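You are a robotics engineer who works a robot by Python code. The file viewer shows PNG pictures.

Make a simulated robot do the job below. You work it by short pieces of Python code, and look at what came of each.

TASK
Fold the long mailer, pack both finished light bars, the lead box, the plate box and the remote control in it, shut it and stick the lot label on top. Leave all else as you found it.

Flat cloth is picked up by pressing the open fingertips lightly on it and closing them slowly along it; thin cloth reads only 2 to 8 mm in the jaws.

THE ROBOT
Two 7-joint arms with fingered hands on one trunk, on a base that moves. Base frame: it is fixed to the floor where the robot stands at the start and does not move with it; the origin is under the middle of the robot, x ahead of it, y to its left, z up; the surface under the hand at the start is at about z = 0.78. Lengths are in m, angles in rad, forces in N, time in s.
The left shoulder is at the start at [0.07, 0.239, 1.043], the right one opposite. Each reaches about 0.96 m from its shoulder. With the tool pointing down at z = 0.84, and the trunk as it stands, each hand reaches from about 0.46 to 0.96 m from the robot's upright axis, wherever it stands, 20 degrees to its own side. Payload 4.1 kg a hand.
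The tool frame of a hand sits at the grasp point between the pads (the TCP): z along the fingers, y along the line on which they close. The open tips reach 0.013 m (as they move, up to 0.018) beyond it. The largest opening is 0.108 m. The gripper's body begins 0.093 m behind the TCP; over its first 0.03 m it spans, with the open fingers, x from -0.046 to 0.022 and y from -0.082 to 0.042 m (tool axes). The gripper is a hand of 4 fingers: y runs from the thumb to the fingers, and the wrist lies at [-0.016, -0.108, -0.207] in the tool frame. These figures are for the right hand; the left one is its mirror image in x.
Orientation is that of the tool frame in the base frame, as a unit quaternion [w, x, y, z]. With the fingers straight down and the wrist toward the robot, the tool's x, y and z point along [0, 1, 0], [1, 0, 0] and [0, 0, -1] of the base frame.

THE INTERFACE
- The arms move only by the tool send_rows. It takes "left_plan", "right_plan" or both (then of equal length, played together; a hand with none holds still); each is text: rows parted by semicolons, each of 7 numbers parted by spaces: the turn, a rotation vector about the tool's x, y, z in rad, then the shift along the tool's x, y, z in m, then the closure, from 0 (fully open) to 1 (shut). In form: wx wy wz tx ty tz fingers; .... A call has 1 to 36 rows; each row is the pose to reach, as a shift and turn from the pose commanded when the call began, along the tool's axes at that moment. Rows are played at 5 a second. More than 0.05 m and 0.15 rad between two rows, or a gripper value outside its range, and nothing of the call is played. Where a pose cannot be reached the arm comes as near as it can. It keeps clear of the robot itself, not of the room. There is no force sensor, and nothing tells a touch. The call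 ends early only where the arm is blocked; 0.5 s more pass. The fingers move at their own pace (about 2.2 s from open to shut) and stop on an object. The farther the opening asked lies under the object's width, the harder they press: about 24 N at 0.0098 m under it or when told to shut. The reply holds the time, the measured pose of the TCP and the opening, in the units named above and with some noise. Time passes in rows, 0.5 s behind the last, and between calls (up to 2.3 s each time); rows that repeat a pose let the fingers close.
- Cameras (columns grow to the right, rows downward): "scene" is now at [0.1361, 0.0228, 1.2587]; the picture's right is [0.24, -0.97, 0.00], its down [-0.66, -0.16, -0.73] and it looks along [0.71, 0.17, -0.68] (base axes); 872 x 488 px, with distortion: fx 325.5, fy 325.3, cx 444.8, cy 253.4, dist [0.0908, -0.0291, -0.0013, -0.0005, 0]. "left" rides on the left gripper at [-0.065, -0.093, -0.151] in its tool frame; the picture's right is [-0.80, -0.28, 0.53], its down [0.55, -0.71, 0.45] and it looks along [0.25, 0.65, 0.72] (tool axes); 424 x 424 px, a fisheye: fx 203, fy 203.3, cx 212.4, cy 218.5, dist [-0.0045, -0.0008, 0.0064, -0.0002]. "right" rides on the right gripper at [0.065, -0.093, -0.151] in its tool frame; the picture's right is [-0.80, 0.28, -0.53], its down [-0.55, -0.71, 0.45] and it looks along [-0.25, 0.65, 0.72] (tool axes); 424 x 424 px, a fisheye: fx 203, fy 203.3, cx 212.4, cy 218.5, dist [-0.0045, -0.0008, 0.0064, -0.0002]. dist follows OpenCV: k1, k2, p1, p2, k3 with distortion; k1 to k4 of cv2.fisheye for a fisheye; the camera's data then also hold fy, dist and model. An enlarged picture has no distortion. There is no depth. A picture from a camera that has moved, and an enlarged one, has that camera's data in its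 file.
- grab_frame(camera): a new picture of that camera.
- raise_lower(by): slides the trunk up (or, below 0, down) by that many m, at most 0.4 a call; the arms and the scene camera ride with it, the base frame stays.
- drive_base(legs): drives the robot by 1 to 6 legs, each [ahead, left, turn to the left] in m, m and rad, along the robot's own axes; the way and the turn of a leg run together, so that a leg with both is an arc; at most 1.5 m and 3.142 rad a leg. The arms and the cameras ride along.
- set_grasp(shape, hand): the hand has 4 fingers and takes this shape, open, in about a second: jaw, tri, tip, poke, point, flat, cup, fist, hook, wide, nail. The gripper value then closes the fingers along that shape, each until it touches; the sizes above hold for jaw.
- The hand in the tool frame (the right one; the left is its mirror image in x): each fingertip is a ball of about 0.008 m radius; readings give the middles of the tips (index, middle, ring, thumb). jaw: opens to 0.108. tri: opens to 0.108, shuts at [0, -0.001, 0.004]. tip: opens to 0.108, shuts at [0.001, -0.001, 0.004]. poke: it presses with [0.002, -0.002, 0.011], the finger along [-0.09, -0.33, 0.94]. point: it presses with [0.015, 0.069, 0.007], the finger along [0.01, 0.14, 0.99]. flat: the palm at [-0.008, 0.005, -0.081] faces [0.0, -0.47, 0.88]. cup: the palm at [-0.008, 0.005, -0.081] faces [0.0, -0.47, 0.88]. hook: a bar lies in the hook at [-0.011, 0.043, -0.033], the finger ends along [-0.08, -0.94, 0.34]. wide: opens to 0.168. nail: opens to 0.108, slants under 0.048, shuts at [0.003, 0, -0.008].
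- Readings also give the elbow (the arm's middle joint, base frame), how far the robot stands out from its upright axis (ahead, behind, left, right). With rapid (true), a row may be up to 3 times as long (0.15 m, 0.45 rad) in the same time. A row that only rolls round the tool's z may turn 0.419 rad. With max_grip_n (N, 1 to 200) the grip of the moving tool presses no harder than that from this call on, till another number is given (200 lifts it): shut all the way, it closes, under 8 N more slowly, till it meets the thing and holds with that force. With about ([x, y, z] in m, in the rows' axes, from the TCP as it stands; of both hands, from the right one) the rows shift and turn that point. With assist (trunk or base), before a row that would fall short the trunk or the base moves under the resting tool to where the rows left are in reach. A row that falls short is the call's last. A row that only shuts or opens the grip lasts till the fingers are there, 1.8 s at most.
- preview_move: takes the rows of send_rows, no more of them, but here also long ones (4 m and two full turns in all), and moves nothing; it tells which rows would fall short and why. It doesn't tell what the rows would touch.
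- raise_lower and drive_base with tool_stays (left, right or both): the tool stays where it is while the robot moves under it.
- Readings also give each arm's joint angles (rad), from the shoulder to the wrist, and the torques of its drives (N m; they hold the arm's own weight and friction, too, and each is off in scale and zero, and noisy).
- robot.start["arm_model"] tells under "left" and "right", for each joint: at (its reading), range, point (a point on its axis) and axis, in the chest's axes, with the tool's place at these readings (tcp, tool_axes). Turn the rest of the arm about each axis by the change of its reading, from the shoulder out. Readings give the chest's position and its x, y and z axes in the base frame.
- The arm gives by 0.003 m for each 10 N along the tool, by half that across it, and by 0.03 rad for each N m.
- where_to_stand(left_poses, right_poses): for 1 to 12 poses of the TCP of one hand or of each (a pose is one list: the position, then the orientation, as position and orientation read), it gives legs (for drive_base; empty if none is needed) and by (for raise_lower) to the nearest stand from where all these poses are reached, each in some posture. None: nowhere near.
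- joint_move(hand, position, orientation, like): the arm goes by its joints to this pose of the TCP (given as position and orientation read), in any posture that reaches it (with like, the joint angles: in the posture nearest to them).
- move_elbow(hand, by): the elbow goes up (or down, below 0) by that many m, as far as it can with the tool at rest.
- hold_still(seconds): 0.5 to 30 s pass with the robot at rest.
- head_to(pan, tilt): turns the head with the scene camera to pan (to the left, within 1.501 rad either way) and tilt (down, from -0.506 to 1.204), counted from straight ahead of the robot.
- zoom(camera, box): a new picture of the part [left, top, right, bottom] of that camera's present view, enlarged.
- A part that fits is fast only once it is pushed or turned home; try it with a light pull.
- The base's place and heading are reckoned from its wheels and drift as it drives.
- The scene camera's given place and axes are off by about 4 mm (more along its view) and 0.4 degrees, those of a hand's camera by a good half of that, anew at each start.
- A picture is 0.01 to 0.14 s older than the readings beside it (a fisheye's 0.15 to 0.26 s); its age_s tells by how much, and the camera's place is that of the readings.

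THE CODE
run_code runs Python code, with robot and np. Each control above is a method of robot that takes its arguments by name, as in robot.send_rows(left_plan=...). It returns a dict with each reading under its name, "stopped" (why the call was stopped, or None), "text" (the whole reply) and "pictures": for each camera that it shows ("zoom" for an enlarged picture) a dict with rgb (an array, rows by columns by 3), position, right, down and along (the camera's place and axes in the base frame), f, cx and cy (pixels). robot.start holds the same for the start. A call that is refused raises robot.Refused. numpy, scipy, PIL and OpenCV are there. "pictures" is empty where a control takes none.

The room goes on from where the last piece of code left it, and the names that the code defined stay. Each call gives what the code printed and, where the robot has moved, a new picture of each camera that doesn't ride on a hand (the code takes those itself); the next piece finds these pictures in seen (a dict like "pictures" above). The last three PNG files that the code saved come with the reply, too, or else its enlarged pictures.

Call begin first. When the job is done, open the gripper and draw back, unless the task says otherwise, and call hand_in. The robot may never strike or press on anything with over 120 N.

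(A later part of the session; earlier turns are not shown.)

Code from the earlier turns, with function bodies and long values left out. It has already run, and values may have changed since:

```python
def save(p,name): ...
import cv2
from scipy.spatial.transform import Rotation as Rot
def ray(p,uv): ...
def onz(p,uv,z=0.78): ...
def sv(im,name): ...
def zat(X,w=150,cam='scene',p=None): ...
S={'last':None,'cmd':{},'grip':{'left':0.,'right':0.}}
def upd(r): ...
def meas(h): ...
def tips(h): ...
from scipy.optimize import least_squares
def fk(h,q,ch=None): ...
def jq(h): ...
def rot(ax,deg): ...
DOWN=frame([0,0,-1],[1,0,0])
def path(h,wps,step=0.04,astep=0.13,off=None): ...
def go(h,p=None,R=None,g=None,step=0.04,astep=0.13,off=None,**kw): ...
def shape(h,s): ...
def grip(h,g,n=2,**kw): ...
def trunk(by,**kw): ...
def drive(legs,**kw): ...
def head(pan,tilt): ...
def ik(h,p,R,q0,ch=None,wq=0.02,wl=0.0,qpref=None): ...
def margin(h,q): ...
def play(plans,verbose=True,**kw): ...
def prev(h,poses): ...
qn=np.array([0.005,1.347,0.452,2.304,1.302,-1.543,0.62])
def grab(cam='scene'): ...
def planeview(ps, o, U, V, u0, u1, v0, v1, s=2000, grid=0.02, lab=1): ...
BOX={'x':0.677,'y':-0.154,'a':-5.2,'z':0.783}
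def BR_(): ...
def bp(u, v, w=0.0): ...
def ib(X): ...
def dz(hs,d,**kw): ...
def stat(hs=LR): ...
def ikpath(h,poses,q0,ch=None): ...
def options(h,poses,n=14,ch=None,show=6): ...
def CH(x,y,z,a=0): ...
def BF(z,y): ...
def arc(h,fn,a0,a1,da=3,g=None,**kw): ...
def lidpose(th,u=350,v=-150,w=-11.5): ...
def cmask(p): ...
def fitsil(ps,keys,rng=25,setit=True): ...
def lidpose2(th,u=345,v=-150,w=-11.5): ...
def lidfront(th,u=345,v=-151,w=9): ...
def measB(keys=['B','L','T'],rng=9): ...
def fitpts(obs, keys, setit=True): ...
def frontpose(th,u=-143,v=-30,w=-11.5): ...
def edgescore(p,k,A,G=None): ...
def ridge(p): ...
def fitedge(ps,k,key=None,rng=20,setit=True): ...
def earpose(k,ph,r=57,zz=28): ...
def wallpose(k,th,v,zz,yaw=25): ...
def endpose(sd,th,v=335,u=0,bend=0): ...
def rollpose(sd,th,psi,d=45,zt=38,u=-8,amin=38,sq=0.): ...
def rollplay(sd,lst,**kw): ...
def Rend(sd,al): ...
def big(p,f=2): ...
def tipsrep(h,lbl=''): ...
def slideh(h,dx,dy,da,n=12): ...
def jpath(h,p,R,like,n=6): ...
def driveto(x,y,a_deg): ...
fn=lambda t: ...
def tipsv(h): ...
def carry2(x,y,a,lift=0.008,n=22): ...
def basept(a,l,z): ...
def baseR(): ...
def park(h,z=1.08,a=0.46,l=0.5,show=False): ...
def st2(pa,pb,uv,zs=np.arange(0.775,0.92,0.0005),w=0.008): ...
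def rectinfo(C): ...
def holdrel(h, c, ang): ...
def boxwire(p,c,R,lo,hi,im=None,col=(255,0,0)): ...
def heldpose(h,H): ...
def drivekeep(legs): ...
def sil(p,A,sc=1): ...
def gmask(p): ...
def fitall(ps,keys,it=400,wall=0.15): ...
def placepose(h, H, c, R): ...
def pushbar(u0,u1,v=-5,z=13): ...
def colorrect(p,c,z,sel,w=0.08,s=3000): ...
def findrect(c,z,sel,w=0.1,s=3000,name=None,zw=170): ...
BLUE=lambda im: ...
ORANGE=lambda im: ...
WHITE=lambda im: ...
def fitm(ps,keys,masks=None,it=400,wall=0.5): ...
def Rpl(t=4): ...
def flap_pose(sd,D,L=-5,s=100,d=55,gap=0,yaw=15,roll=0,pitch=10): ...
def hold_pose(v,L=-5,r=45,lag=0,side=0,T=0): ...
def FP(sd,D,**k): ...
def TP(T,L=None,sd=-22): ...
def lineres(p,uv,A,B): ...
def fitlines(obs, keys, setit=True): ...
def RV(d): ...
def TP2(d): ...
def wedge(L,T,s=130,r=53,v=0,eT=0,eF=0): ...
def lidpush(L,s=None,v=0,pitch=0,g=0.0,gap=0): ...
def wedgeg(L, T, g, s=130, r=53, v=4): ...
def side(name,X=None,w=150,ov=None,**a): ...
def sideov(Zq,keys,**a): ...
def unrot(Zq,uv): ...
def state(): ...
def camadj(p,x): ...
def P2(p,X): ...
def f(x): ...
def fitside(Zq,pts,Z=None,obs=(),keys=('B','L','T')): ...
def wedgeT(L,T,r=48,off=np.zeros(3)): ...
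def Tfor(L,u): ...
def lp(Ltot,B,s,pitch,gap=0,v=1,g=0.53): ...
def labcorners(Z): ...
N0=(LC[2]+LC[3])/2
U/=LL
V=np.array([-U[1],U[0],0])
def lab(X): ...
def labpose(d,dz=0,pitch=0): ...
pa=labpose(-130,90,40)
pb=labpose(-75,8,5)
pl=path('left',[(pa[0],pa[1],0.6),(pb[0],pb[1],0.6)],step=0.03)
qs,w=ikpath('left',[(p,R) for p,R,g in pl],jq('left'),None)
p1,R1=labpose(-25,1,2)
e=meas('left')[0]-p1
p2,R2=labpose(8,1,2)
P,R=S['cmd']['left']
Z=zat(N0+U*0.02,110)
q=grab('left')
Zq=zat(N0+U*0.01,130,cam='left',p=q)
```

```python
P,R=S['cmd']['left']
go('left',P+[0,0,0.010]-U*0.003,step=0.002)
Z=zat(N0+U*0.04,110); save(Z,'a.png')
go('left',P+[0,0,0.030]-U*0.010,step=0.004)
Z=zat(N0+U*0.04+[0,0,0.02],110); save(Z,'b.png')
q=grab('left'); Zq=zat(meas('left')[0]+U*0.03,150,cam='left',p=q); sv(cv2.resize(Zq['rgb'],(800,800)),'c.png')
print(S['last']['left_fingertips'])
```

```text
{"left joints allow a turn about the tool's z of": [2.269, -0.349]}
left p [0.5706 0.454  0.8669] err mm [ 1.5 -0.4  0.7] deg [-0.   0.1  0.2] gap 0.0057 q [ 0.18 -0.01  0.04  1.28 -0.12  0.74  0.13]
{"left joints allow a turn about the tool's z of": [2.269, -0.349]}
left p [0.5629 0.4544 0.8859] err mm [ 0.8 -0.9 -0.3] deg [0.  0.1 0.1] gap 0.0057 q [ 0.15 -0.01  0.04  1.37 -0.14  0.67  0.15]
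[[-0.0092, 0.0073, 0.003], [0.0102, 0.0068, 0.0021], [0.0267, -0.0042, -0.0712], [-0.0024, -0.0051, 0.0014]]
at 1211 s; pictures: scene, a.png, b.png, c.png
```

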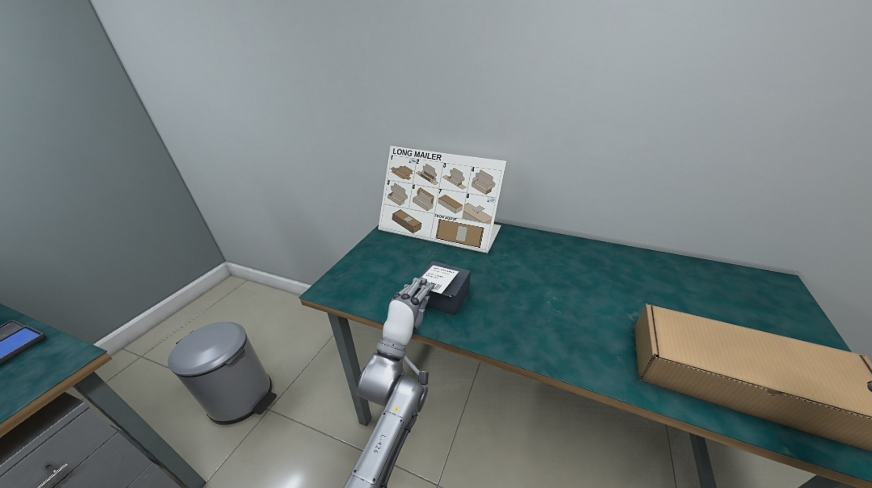

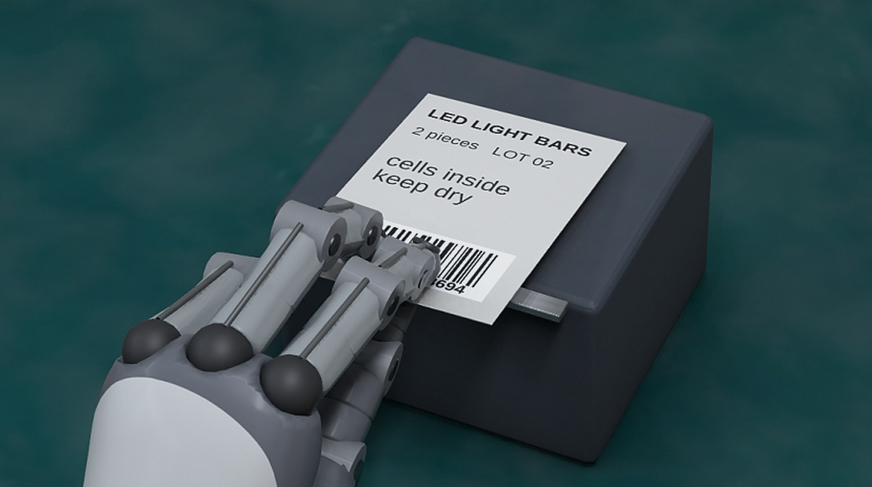

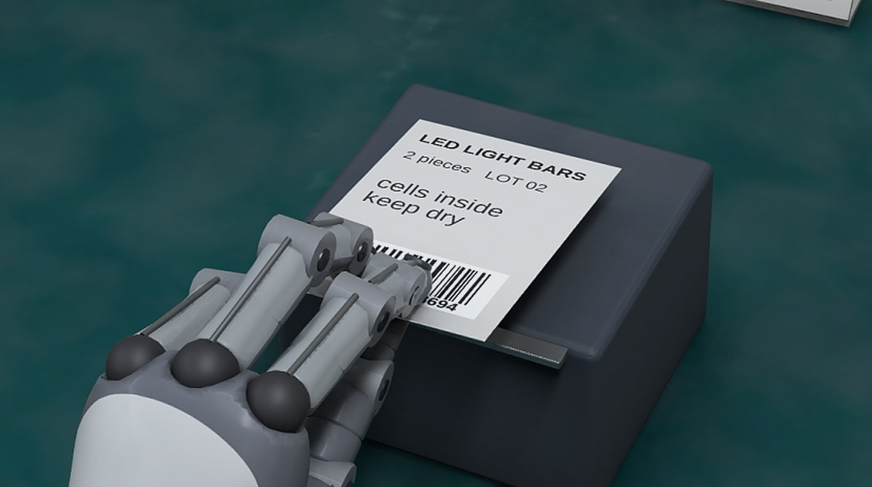

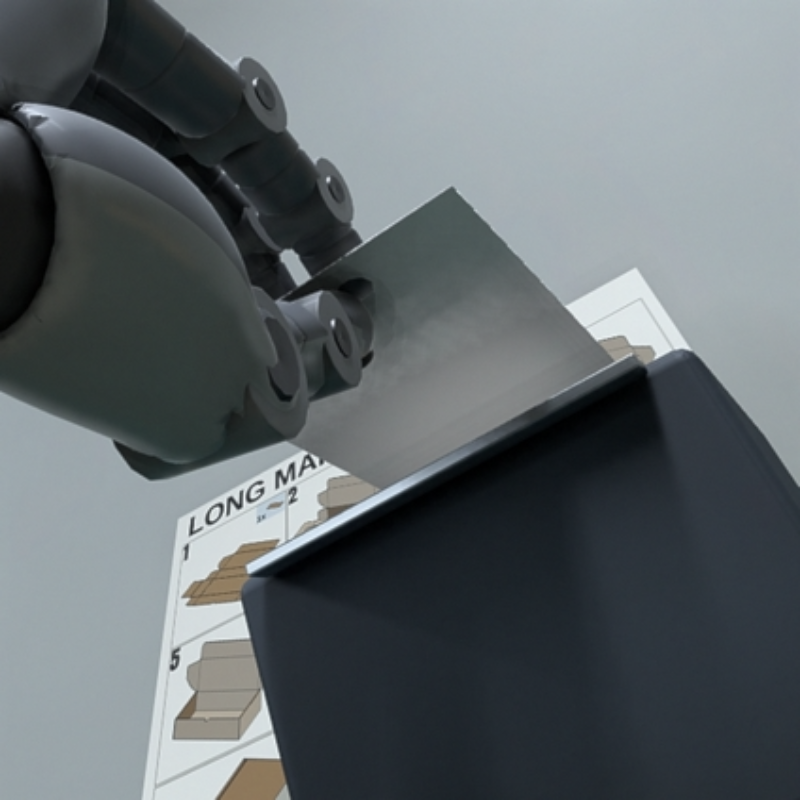

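```python
go('left',P+[0,0,0.075]-U*0.010,step=0.006)
Z1=zat(meas('left')[0]+U*0.04,110); save(Z1,'a.png'); M1=meas('left')
upd(robot.hold_still(seconds=4))
Z2=zat(meas('left')[0]+U*0.04,110); save(Z2,'b.png'); M2=meas('left')
q=grab('left'); Zq=zat(meas('left')[0]+U*0.03,150,cam='left',p=q); sv(cv2.resize(Zq['rgb'],(800,800)),'c.png')
print(S['last']['left_fingertips'])
```

```text
{"left joints allow a turn about the tool's z of": [2.094, -0.175]}
left p [0.5635 0.4546 0.9331] err mm [ 1.4 -0.7  1.9] deg [0.  0.2 0.2] gap 0.0057 q [ 0.15 -0.01  0.03  1.52 -0.17  0.53  0.19]
[[-0.0092, 0.0073, 0.003], [0.0102, 0.0068, 0.0021], [0.0267, -0.0042, -0.0712], [-0.0024, -0.0051, 0.0014]]
at 1217 s; pictures: scene, a.png, b.png, c.png
```

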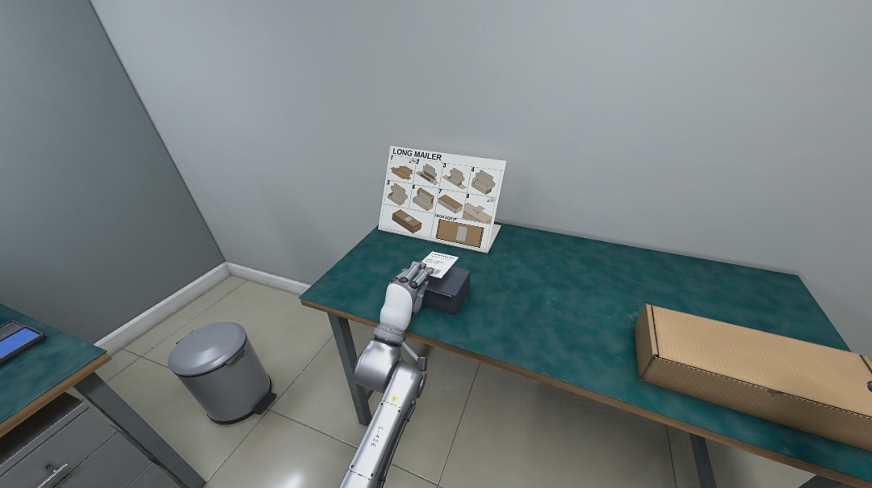

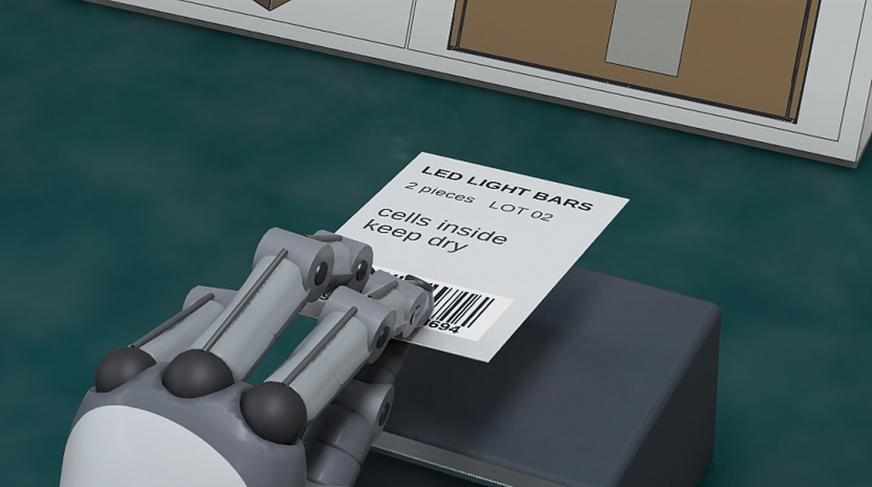

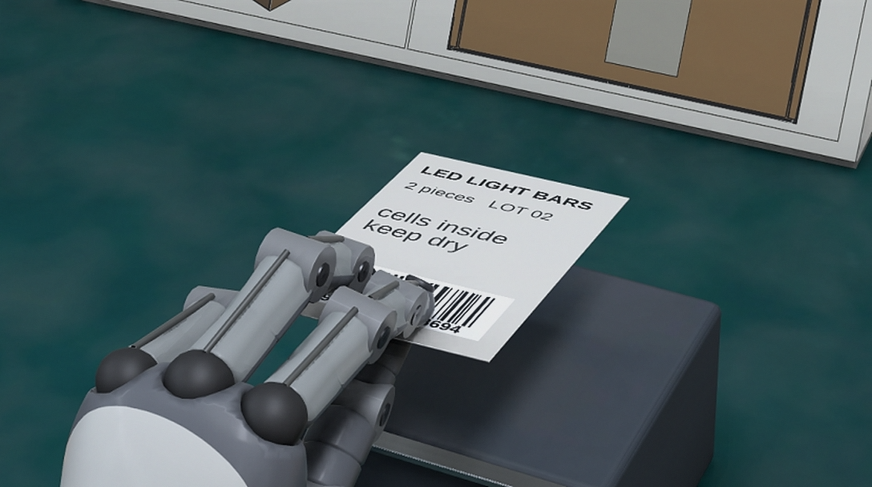

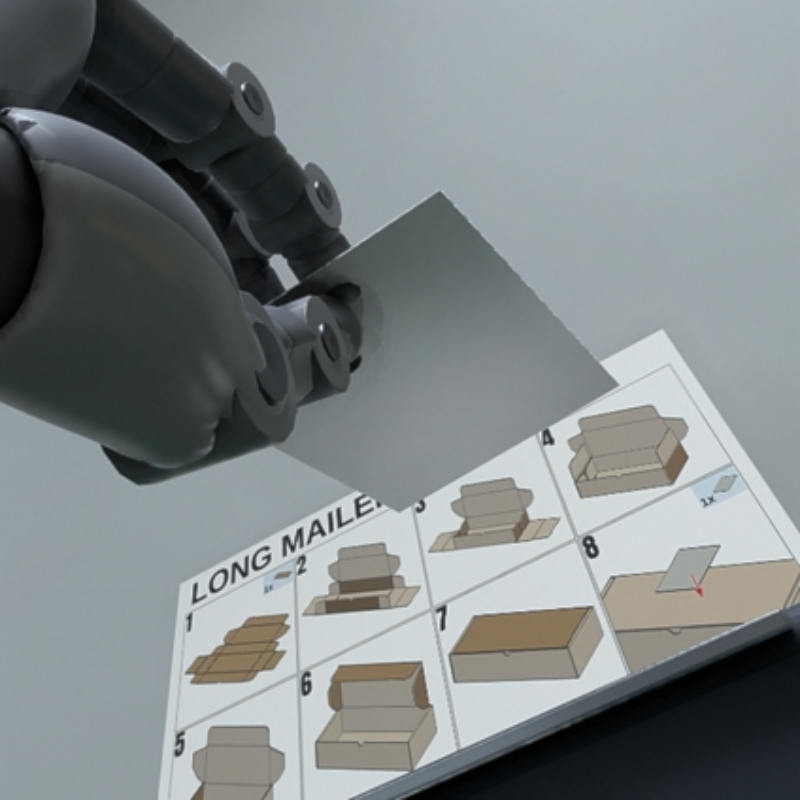

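```python
LABC=np.array([[57,38,0],[57,-38,0],[-57,-38,0],[-57,38,0]])/1000.
def fitlab(obs,c0,R0,pinch=None):
    def f(x):
        c=c0+x[:3]; R=Rot.from_rotvec(x[3:]).as_matrix()@R0; e=[]
        for p,i,uv,wt in obs: e+=list(wt*np.cross(c+R@LABC[i]-p['position'],ray(p,uv)[0])*1000)
        if pinch is not None: e.append((pinch-c)@R[:,2]*1000)
        return np.array(e)
    s=least_squares(f,np.zeros(6),x_scale=0.01); print('res',np.round(f(s.x),1)); return c0+s.x[:3],Rot.from_rotvec(s.x[3:]).as_matrix()@R0
n=Zq['rgb'].shape[0]; k=n/800
tp=tips('left'); pin=((tp[0]+tp[1])/2+tp[3])/2
cL,RL=fitlab([(Z2,0,(421,152),1),(Z2,1,(630,198),1),(Z2,2,(489,362),1),(Zq,0,(401*k,512*k),.3),(Zq,1,(620*k,386*k),.3),(Zq,2,(440*k,190*k),.3)],M2[0]+U*0.045,np.stack([U,V,[0,0,1]],1),pin)
HL=(M2[1].T@(cL-M2[0]),M2[1].T@RL); print(HL[0]*1000,HL[1],Rot.from_matrix(RL).as_euler('ZYX',degrees=True))
p=grab(); Zb=zat([0.895,0.45,0.83],75,p=p); save(Zb,'a.png')
```

```text
res [-0.   0.2  0.1 -0.2 -0.2 -0.3 -0.1  0.3  0.  -0.1  0.1  0.1 -0.2  0.1  0.6 -0.2  0.4  0.3  0.4]
[-1.3821 -4.8115 48.4849] [[ 0.0039  0.9996  0.0281]
 [-0.1158 -0.0275  0.9929]
 [ 0.9933 -0.0071  0.1157]] [-6.1992  8.8316 -1.5857]
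at 1217 s; pictures: a.png
```

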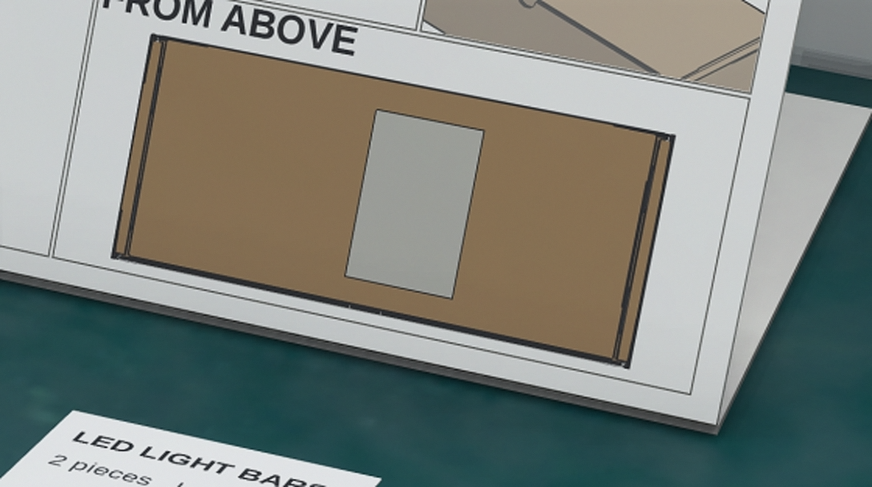

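```python
H_=cv2.getPerspectiveTransform(np.float32([(152,35),(675,135),(629,368),(112,257)]),np.float32([(79.5,186),(79.5,-186),(-79.5,-186),(-79.5,186)]))
pts=cv2.perspectiveTransform(np.float32([[(377,110),(484,130),(453,299),(345,276),(350,305),(381,312)]]),H_)[0]; print(np.round(pts,1),pts[:4].mean(0))
```

```text
[[ 58.   17.1]
 [ 58.5 -58.7]
 [-58.6 -59.6]
 [-58.5  17.6]
 [-77.4  10.4]
 [-77.6 -12. ]] [ -0.1245 -20.8835]
at 1217 s; pictures: none, as the robot has not moved
```

```python
LV=-21.0; LW=83.5
def labplace(tilt,lift=0,du=0,dv=0):
    Rl_=BR_()@rot('y',tilt); far=bp(57+du,LV+dv,LW+lift); c=far-Rl_[:,0]*0.057
    return placepose('left',HL,c,Rl_)
def poke(u,v,w,yaw=60,lean=0):
    R=BR_()@rot('z',yaw)@rot('y',-lean)@DOWN; return bp(u,v,w)-R@np.array([0.002,-0.002,0.011]),R
print(ib(labplace(19)[0]))
for bx,by,zc in [(-0.08,-0.30,1.2),(-0.08,-0.36,1.2),(-0.12,-0.30,1.2),(-0.08,-0.30,1.28),(-0.05,-0.36,1.25)]:
    ch=CH(bx,by,zc,0); ps=[labplace(10,80),labplace(19),labplace(19,0,-60)]
    qs,w=ikpath('left',ps,ik('left',*ps[0],jq('left'),ch)[0],ch); print(bx,by,zc,'L',np.round(w,3),[float(round(margin('left',q).min(),2)) for q in qs],np.round(qs[1],2),np.round(fk('left',qs[1],ch)[2][3],2))
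    for yaw in (40,70):
        ps=[poke(45,-21,160,yaw),poke(45,-21,85,yaw),poke(-45,5,85,yaw)]
        qs,w=ikpath('right',ps,ik('right',*ps[0],qn,ch)[0],ch); print('    R',yaw,np.round(w,3),[float(round(margin('right',q).min(),2)) for q in qs],np.round(qs[1],2))
```

```text
[-43.2087 -19.4059 117.1673]
-0.08 -0.3 1.2 L [0. 0.] [0.03, 0.03, 0.05] [-0.08 -0.37 -0.19  1.66 -0.33  0.35 -0.08] [-0.01 -0.21  0.84]
    R 40 [0. 0.] [0.73, 0.72, 0.69] [ 1.04  0.32 -0.97  1.43  0.71 -1.15  0.56]
    R 70 [0. 0.] [0.77, 0.73, 0.75] [ 1.09  0.33 -0.9   1.29  1.15 -1.09 -0.16]
-0.08 -0.36 1.2 L [0. 0.] [0.13, 0.14, 0.15] [-0.07 -0.26 -0.14  1.71 -0.35  0.33  0.06] [-0.01 -0.23  0.83]
    R 40 [0. 0.] [0.69, 0.65, 0.64] [ 1.16  0.25 -1.13  1.31  0.76 -1.06  0.68]
    R 70 [0. 0.] [0.69, 0.64, 0.67] [ 1.2   0.24 -1.03  1.17  1.2  -0.99 -0.1 ]
-0.12 -0.3 1.2 L [0. 0.] [0.03, 0.03, 0.04] [ 0.04 -0.37 -0.12  1.56 -0.3   0.35 -0.1 ] [-0.01 -0.21  0.85]
    R 40 [0. 0.] [0.77, 0.72, 0.74] [ 1.15  0.32 -1.07  1.25  0.84 -1.02  0.53]
    R 70 [0. 0.] [0.7, 0.66, 0.7] [ 1.17  0.25 -0.87  1.04  1.23 -1.07 -0.33]
-0.08 -0.3 1.28 L [0. 0.] [0.05, 0.04, 0.05] [-0.05 -0.36 -0.12  1.42 -0.29  0.58 -0.11] [ 0.   -0.2   0.92]
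    R 40 [0. 0.] [0.65, 0.61, 0.59] [ 0.89  0.2  -0.89  1.28  0.57 -1.07  0.43]
    R 70 [0. 0.] [0.61, 0.57, 0.57] [ 0.94  0.16 -0.72  1.13  0.96 -1.11 -0.36]
-0.05 -0.36 1.25 L [0. 0.] [0.14, 0.14, 0.16] [-0.15 -0.26 -0.14  1.63 -0.32  0.48  0.03] [-0.   -0.22  0.88]
    R 40 [0. 0.] [0.67, 0.63, 0.61] [ 1.04  0.23 -1.13  1.36  0.63 -1.06  0.71]
    R 70 [0. 0.] [0.64, 0.6, 0.59] [ 1.03  0.2  -0.95  1.25  1.01 -1.03 -0.1 ]
at 1217 s; pictures: none, as the robot has not moved
```

```python
for bx,by,zc in [(-0.06,-0.42,1.22),(-0.08,-0.44,1.22)]:
    ch=CH(bx,by,zc,0); ps=[labplace(10,80),labplace(19),labplace(19,0,-60)]
    qs,w=ikpath('left',ps,ik('left',*ps[0],jq('left'),ch)[0],ch); print(bx,by,zc,'L',np.round(w,3),[float(round(margin('left',q).min(),2)) for q in qs],np.round(qs[1],2),np.round(fk('left',qs[1],ch)[2][3],2))
    ps=[poke(45,-21,160,45),poke(45,-21,85,45),poke(-45,5,85,45)]
    qs,w=ikpath('right',ps,ik('right',*ps[0],qn,ch)[0],ch); print('    R',np.round(w,3),[float(round(margin('right',q).min(),2)) for q in qs],np.round(qs[1],2))
P,R=S['cmd']['left']
go('left',P+[-0.04,-0.02,0.05],step=0.012)
print(meas('left')[0],meas('right')[0],jq('right'))
drive([[0,-0.31,0]])
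print(S['last']['left_finger_gap']); head(-0.05,0.75)
```

```text
-0.06 -0.42 1.22 L [0. 0.] [0.25, 0.26, 0.27] [-0.12 -0.14 -0.1   1.73 -0.3   0.38  0.14] [-0.   -0.24  0.84]
    R [0. 0.] [0.58, 0.53, 0.52] [ 1.19  0.13 -1.18  1.2   0.77 -1.    0.64]
-0.08 -0.44 1.22 L [0. 0.] [0.29, 0.3, 0.31] [-0.06 -0.1  -0.07  1.68 -0.28  0.37  0.16] [-0.   -0.24  0.84]
    R [0. 0.] [0.51, 0.46, 0.47] [ 1.25  0.06 -1.21  1.02  0.85 -0.93  0.59]
{"left joints allow a turn about the tool's z of": [2.094, -0.175]}
left p [0.5228 0.4347 0.9832] err mm [ 0.7 -0.6  2. ] deg [0.  0.3 0.4] gap 0.004 q [ 0.05 -0.04 -0.03  1.77 -0.19  0.36  0.18]
[0.5228 0.4347 0.9832] [ 0.357  -0.2188  1.0283] [ 0.26   1.936 -0.49   2.424  1.    -0.768  1.164]
[-0.1383, -0.1023, -0.001]
0.0021
at 1224 s; pictures: scene
```

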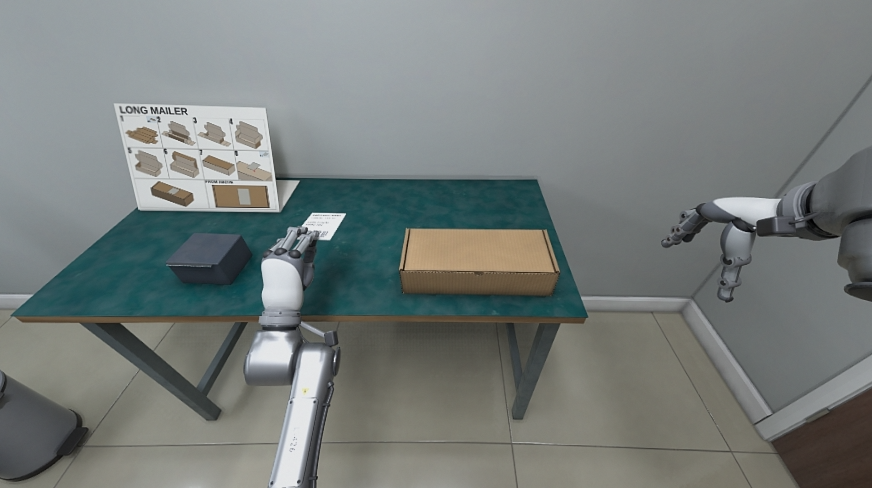

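```python
driveto(-0.075,-0.42,0)
head(0.25,0.72)
p=grab(); Z=zat(bp(-10,0,100),300,p=p); save(Z,'a.png')
Z2=zat(meas('left')[0]+U*0.04,110,p=p); save(Z2,'b.png'); M2=meas('left')
q=grab('left'); Zq=zat(meas('left')[0]+U*0.03,150,cam='left',p=q); sv(cv2.resize(Zq['rgb'],(800,800)),'c.png')
print(S['last']['left_fingertips'],M2[0])
```

```text
[-0.0768, -0.4255, 0.003]
[[-0.0092, 0.0071, 0.0042], [0.0098, 0.006, 0.0031], [0.0267, -0.0042, -0.0712], [-0.0018, -0.0053, 0.0022]] [ 0.5832 -0.1872  0.9808]
at 1228 s; pictures: scene, a.png, b.png, c.png
```

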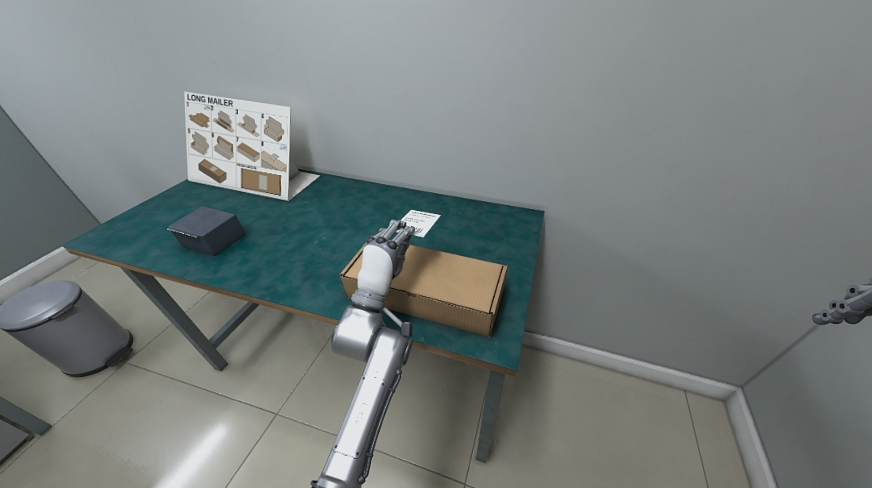

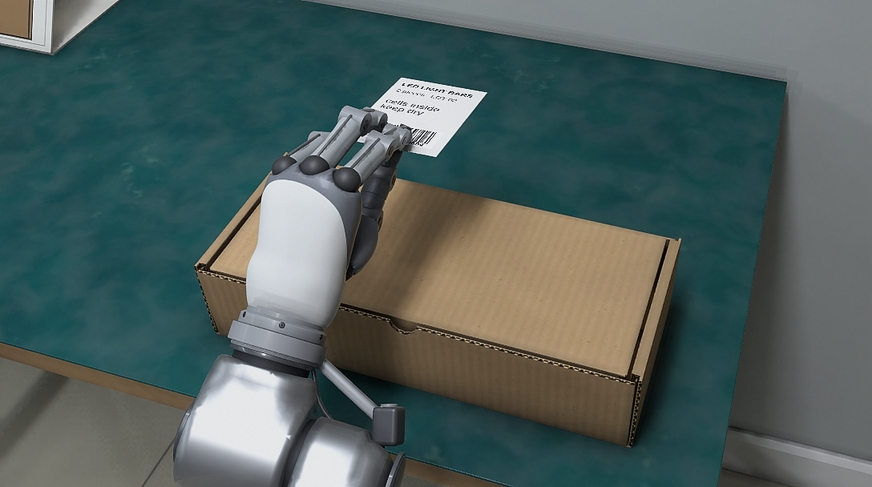

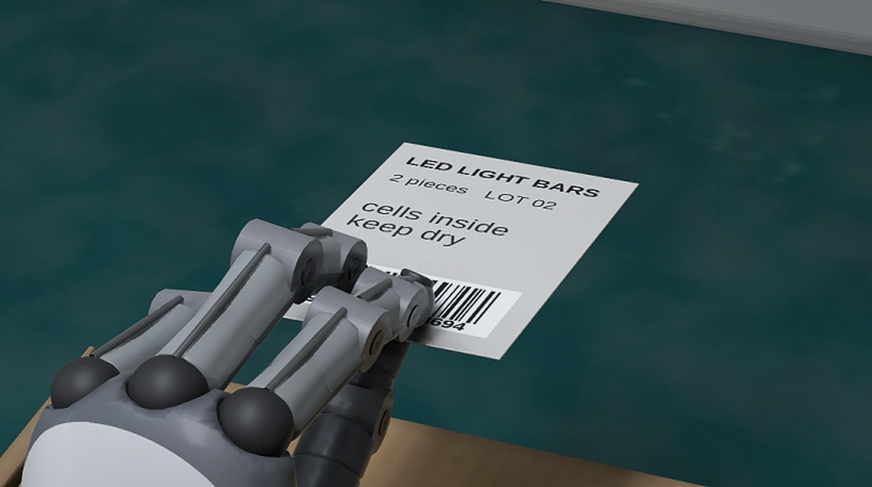

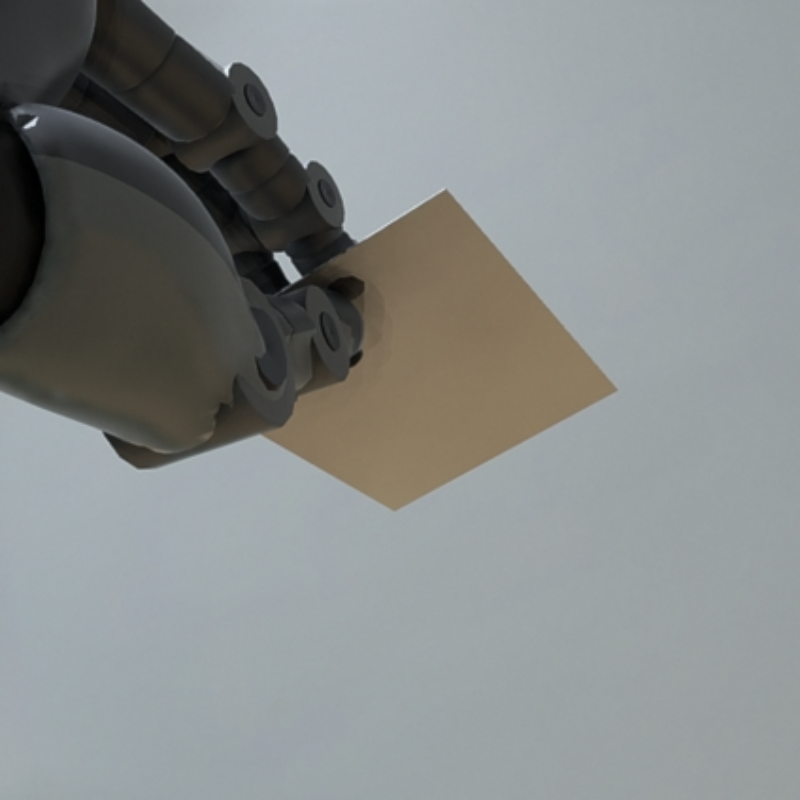

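```python
k=Zq['rgb'].shape[0]/800; tp=tips('left'); pin=((tp[0]+tp[1])/2+tp[3])/2
cL,RL=fitlab([(Z2,0,(405,142),1),(Z2,1,(638,183),1),(Z2,2,(499,360),1),(Z2,3,(283,317),.5),(Zq,0,(395*k,511*k),.3),(Zq,1,(618*k,390*k),.3),(Zq,2,(445*k,189*k),.3)],M2[0]+U*0.045,np.stack([U,V,[0,0,1]],1),pin)
HL=(M2[1].T@(cL-M2[0]),M2[1].T@RL); print(HL[0]*1000,Rot.from_matrix(RL).as_euler('ZYX',degrees=True))
def lidview(ps,name,w=None):
    im=planeview(ps,bp(0,0,LW if w is None else w),BR_()[:,0],BR_()[:,1],-0.1,0.1,-0.2,0.2,s=2200,grid=0.01,lab=2); sv(im,name); return im
lidview([Z],'a.png')
for uv in [(666,239),(628,371),(211,269),(680,239),(640,377),(195,265),(403,330)]: print(np.round(ib(onz(Z,uv,0.783+LW/1000)[0]),1))
```

```text
res [ 0.1 -0.2 -0.   0.2  0.4  0.4  1.   0.2  1.3 -3.4 -0.1 -4.1  0.  -0.3  0.3 -0.2 -0.3  0.6 -0.4 -0.2  0.7  0.4]
[-1.3498 -5.4554 50.1912] [-3.9784  8.9683 -0.9976]
[  70.5 -175.3   83.5]
[ -74.8 -175.5   83.5]
[-78.5 167.   83.5]
[  74.1 -186.4   83.5]
[ -77.4 -184.9   83.5]
[-78.5 181.8  83.5]
[-89.7  -5.4  83.5]
at 1228 s; pictures: a.png
```

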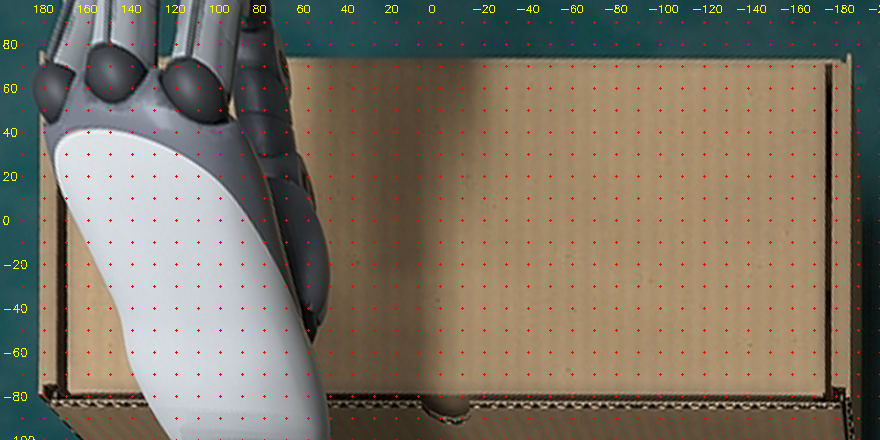

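```python
cL,RL=fitlab([(Z2,0,(405,142),1),(Z2,1,(638,183),1),(Z2,2,(499,360),1),(Zq,0,(395*k,511*k),.3),(Zq,1,(618*k,390*k),.3),(Zq,2,(445*k,189*k),.3)],M2[0]+U*0.045,np.stack([U,V,[0,0,1]],1),pin)
HL=(M2[1].T@(cL-M2[0]),M2[1].T@RL); print(HL[0]*1000,Rot.from_matrix(RL).as_euler('ZYX',degrees=True))
X=bp(-1.5,-2.5,0); BOX['x'],BOX['y']=float(X[0]),float(X[1]); BOX['a']-=0.15; LW=83.0
pl=path('left',[(*labplace(19,50),None)],step=0.012,astep=0.05)
print(prev('left',pl+[(*labplace(19,0),1.0)]))
play({'left':pl})
go('left',*labplace(19,13),step=0.006)
c,R=heldpose('left',HL); print([np.round(ib(c+R@x),1) for x in LABC])
Z=zat(bp(0,-21,100),150); save(Z,'a.png')
q=grab('left'); Zq=zat(meas('left')[0]+U*0.01,170,cam='left',p=q); sv(cv2.resize(Zq['rgb'],(800,800)),'b.png')
print([np.round(ib(x)) for x in fk('left',jq('left'))[2]])
```

```text
res [-0.1  0.  -0.2 -0.   0.1  0.  -0.1 -0.  -0.1 -0.  -0.2  0.2 -0.1 -0.2  0.5 -0.2 -0.   0.3 -0. ]
[-0.4918 -5.1542 49.7185] [-4.672   9.0764 -0.9255]
every row is in reach
left fingertips at the last pose, as now bent (base frame): [[0.553, -0.244, 0.907], [0.554, -0.226, 0.907], [0.482, -0.2, 0.912], [0.549, -0.237, 0.896]]
{"left joints allow a turn about the tool's z of": [4.712, 0.0]}
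left p [ 0.5484 -0.2354  0.9521] err mm [ 0.2 -1.1  2.2] deg [-0.1 -0.   0.2] gap 0.0023 q [-0.08 -0.09 -0.17  1.93 -0.13  0.14  0.02]
{"left joints allow a turn about the tool's z of": [4.712, -0.175]}
left p [ 0.5494 -0.2335  0.9133] err mm [1.2 0.8 0.4] deg [-0.2 -0.1  0. ] gap 0.0016 q [-0.1  -0.04 -0.2   1.89  0.15  0.22 -0.23]
[array([58.2, 17.9, 96.4]), array([ 58.2, -58.1,  96.7]), array([-49.6, -58. , 133.7]), array([-49.7,  18. , 133.4])]
[array([-595.,  -92.,  420.]), array([-603.,  -19.,  421.]), array([-613.,  -24.,  306.]), array([-605.,  -37.,   37.]), array([-495.,  -47.,   31.]), array([-270.,    0.,   70.]), array([-220.,   -1.,   93.])]
at 1231 s; pictures: scene, a.png, b.png
```

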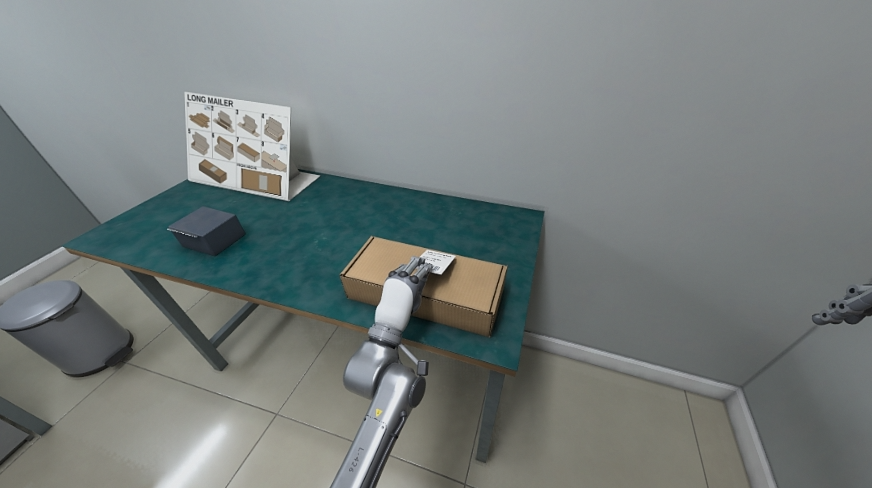

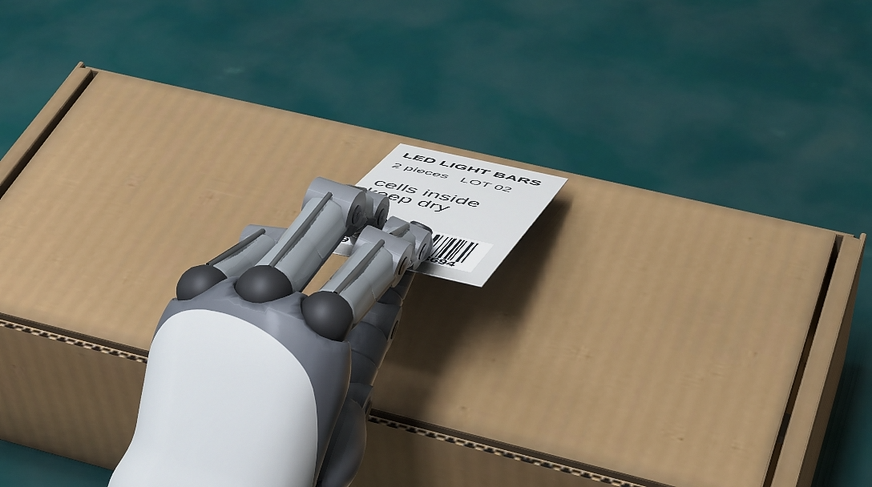

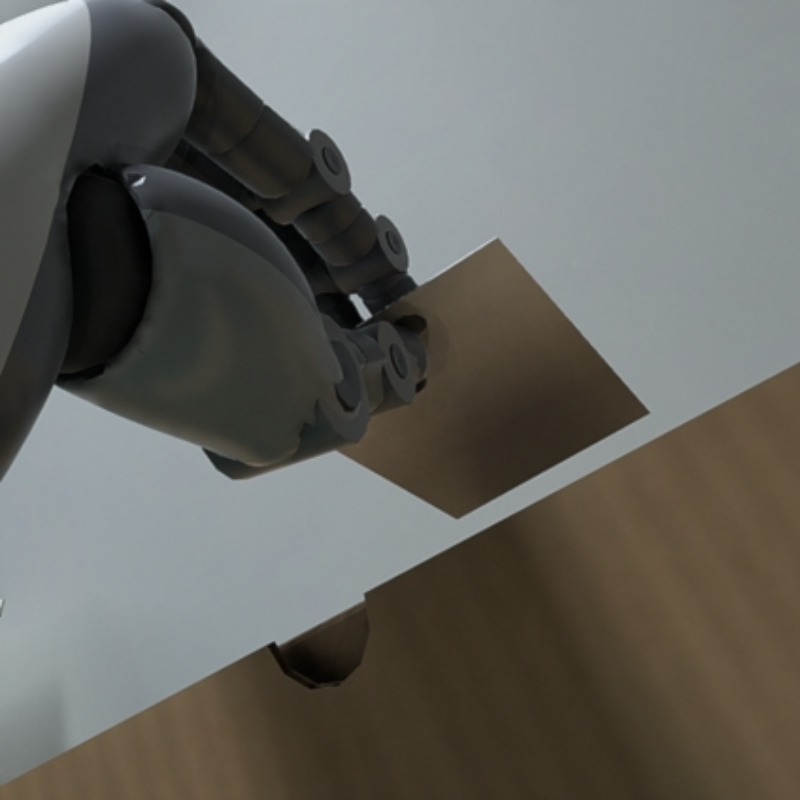

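```python
shape('right','poke')
print(S['last']['right_fingertips'])
pl=path('right',[(*poke(10,-260,260,35),0.0),(*poke(44,-60,170,55),0.0)],step=0.035)
print(prev('right',pl+[(*poke(44,-21,85,55),0.0)]))
play({'right':pl})
Z=zat(bp(0,-21,110),200); save(Z,'a.png')
q=grab('right'); Zq=zat(bp(-20,-21,100),150,cam='right',p=q); sv(cv2.resize(Zq['rgb'],(800,800)),'b.png')
print([np.round(ib(t)) for t in tips('right')])
```

```text
[[0.0022, 0.0069, 0.0047], [-0.0103, -0.0041, -0.0459], [-0.027, -0.0068, -0.0555], [0.0061, -0.0009, -0.0419]]
every row is in reach
right fingertips at the last pose, as now bent (base frame): [[0.643, -0.236, 0.874], [0.646, -0.252, 0.925], [0.657, -0.265, 0.936], [0.635, -0.24, 0.921]]
{"right joints allow a turn about the tool's z of": [1.92, -1.047]}
right p [ 0.6383 -0.2846  0.966 ] err mm [ 2.5 -2.8  2. ] deg [0.1 0.1 0.1] gap 0.0 q [ 1.28  0.3  -1.04  1.39  1.01 -1.12  0.41]
[array([ 48., -62., 180.]), array([ 55., -71., 235.]), array([ 67., -84., 243.]), array([ 43., -62., 227.])]
at 1238 s; pictures: scene, a.png, b.png
```

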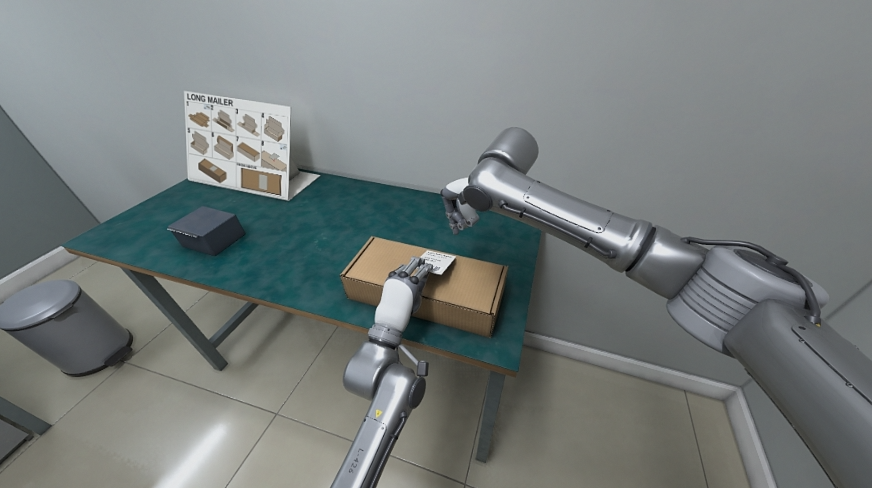

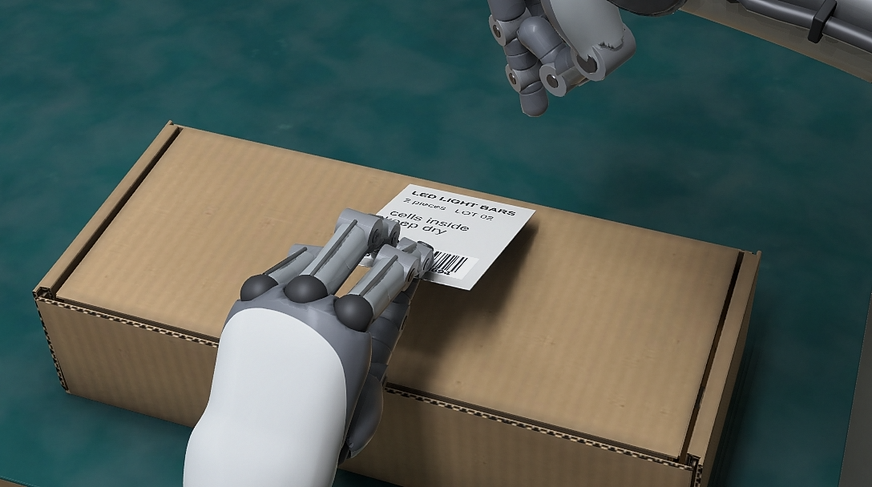

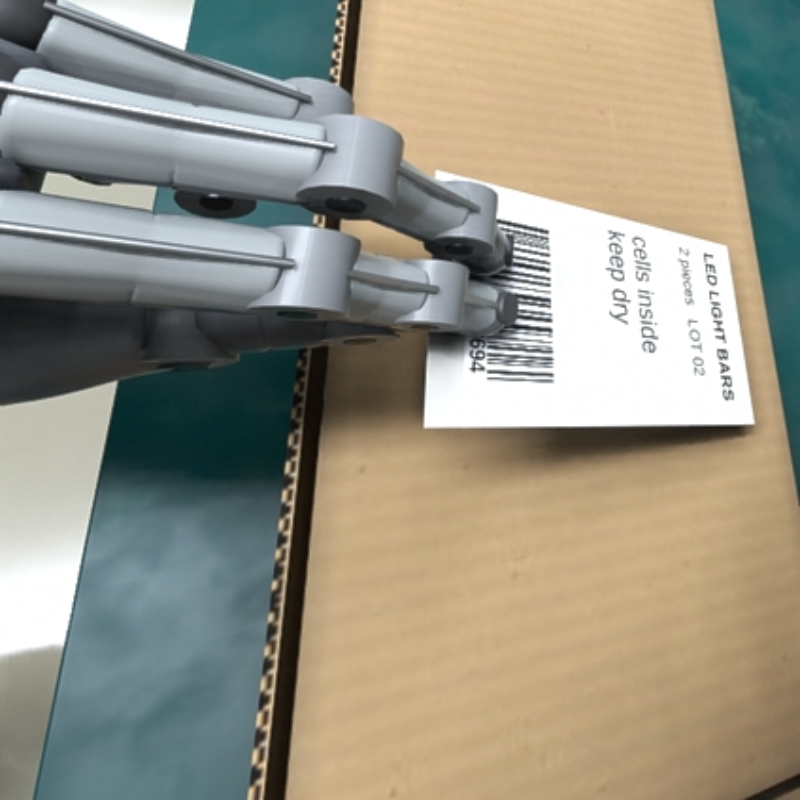

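```python
BALL=np.array([0.0022,0.0069,0.0047])
def poke(u,v,w,yaw=55,lean=0):
    R=BR_()@rot('z',yaw)@rot('y',-lean)@DOWN; return bp(u,v,w)-R@BALL,R
go('right',*poke(47,-21,125),step=0.015)
eR=meas('right')[0]-S['cmd']['right'][0]
go('left',*labplace(21,4,du=-1,dv=-0.7),step=0.004)
c,R=heldpose('left',HL); print([np.round(ib(c+R@x),1) for x in LABC])
go('left',*labplace(21,-1,du=-1,dv=-0.7),step=0.002)
c,R=heldpose('left',HL); print([np.round(ib(c+R@x),1) for x in LABC])
Z=zat(bp(0,-21,100),150); save(Z,'a.png')
q=grab('left'); Zq=zat(meas('left')[0]+U*0.01,170,cam='left',p=q); sv(cv2.resize(Zq['rgb'],(800,800)),'b.png')
q=grab('right'); Zq=zat(bp(0,-21,100),170,cam='right',p=q); sv(cv2.resize(Zq['rgb'],(800,800)),'c.png')
```

```text
{"right joints allow a turn about the tool's z of": [1.571, -0.698]}
right p [ 0.6389 -0.2478  0.9111] err mm [ 2.4  2.3 -1.6] deg [-0.1  0.1  0.2] gap 0.0 q [ 1.26  0.19 -1.11  1.25  0.96 -1.02  0.4 ]
{"left joints allow a turn about the tool's z of": [4.887, -0.175]}
left p [ 0.5491 -0.2356  0.9078] err mm [ 0.7 -0.5  0.4] deg [0.1 0.1 0. ] gap 0.0017 q [-0.1  -0.04 -0.21  1.92  0.22  0.15 -0.3 ]
[array([56.7, 15.9, 87.2]), array([ 56.7, -60.1,  87.1]), array([-49.6, -60.2, 128.2]), array([-49.7,  15.8, 128.3])]
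{"left joints allow a turn about the tool's z of": [4.887, -0.175]}
left p [ 0.5488 -0.2355  0.9029] err mm [ 0.4 -0.4  0.5] deg [0.1 0.1 0. ] gap 0.0016 q [-0.11 -0.02 -0.22  1.93  0.33  0.15 -0.41]
[array([56.4, 16. , 82.3]), array([ 56.4, -60. ,  82.2]), array([-50. , -60.1, 123.3]), array([-50. ,  15.9, 123.4])]
at 1242 s; pictures: scene, a.png, b.png, c.png
```

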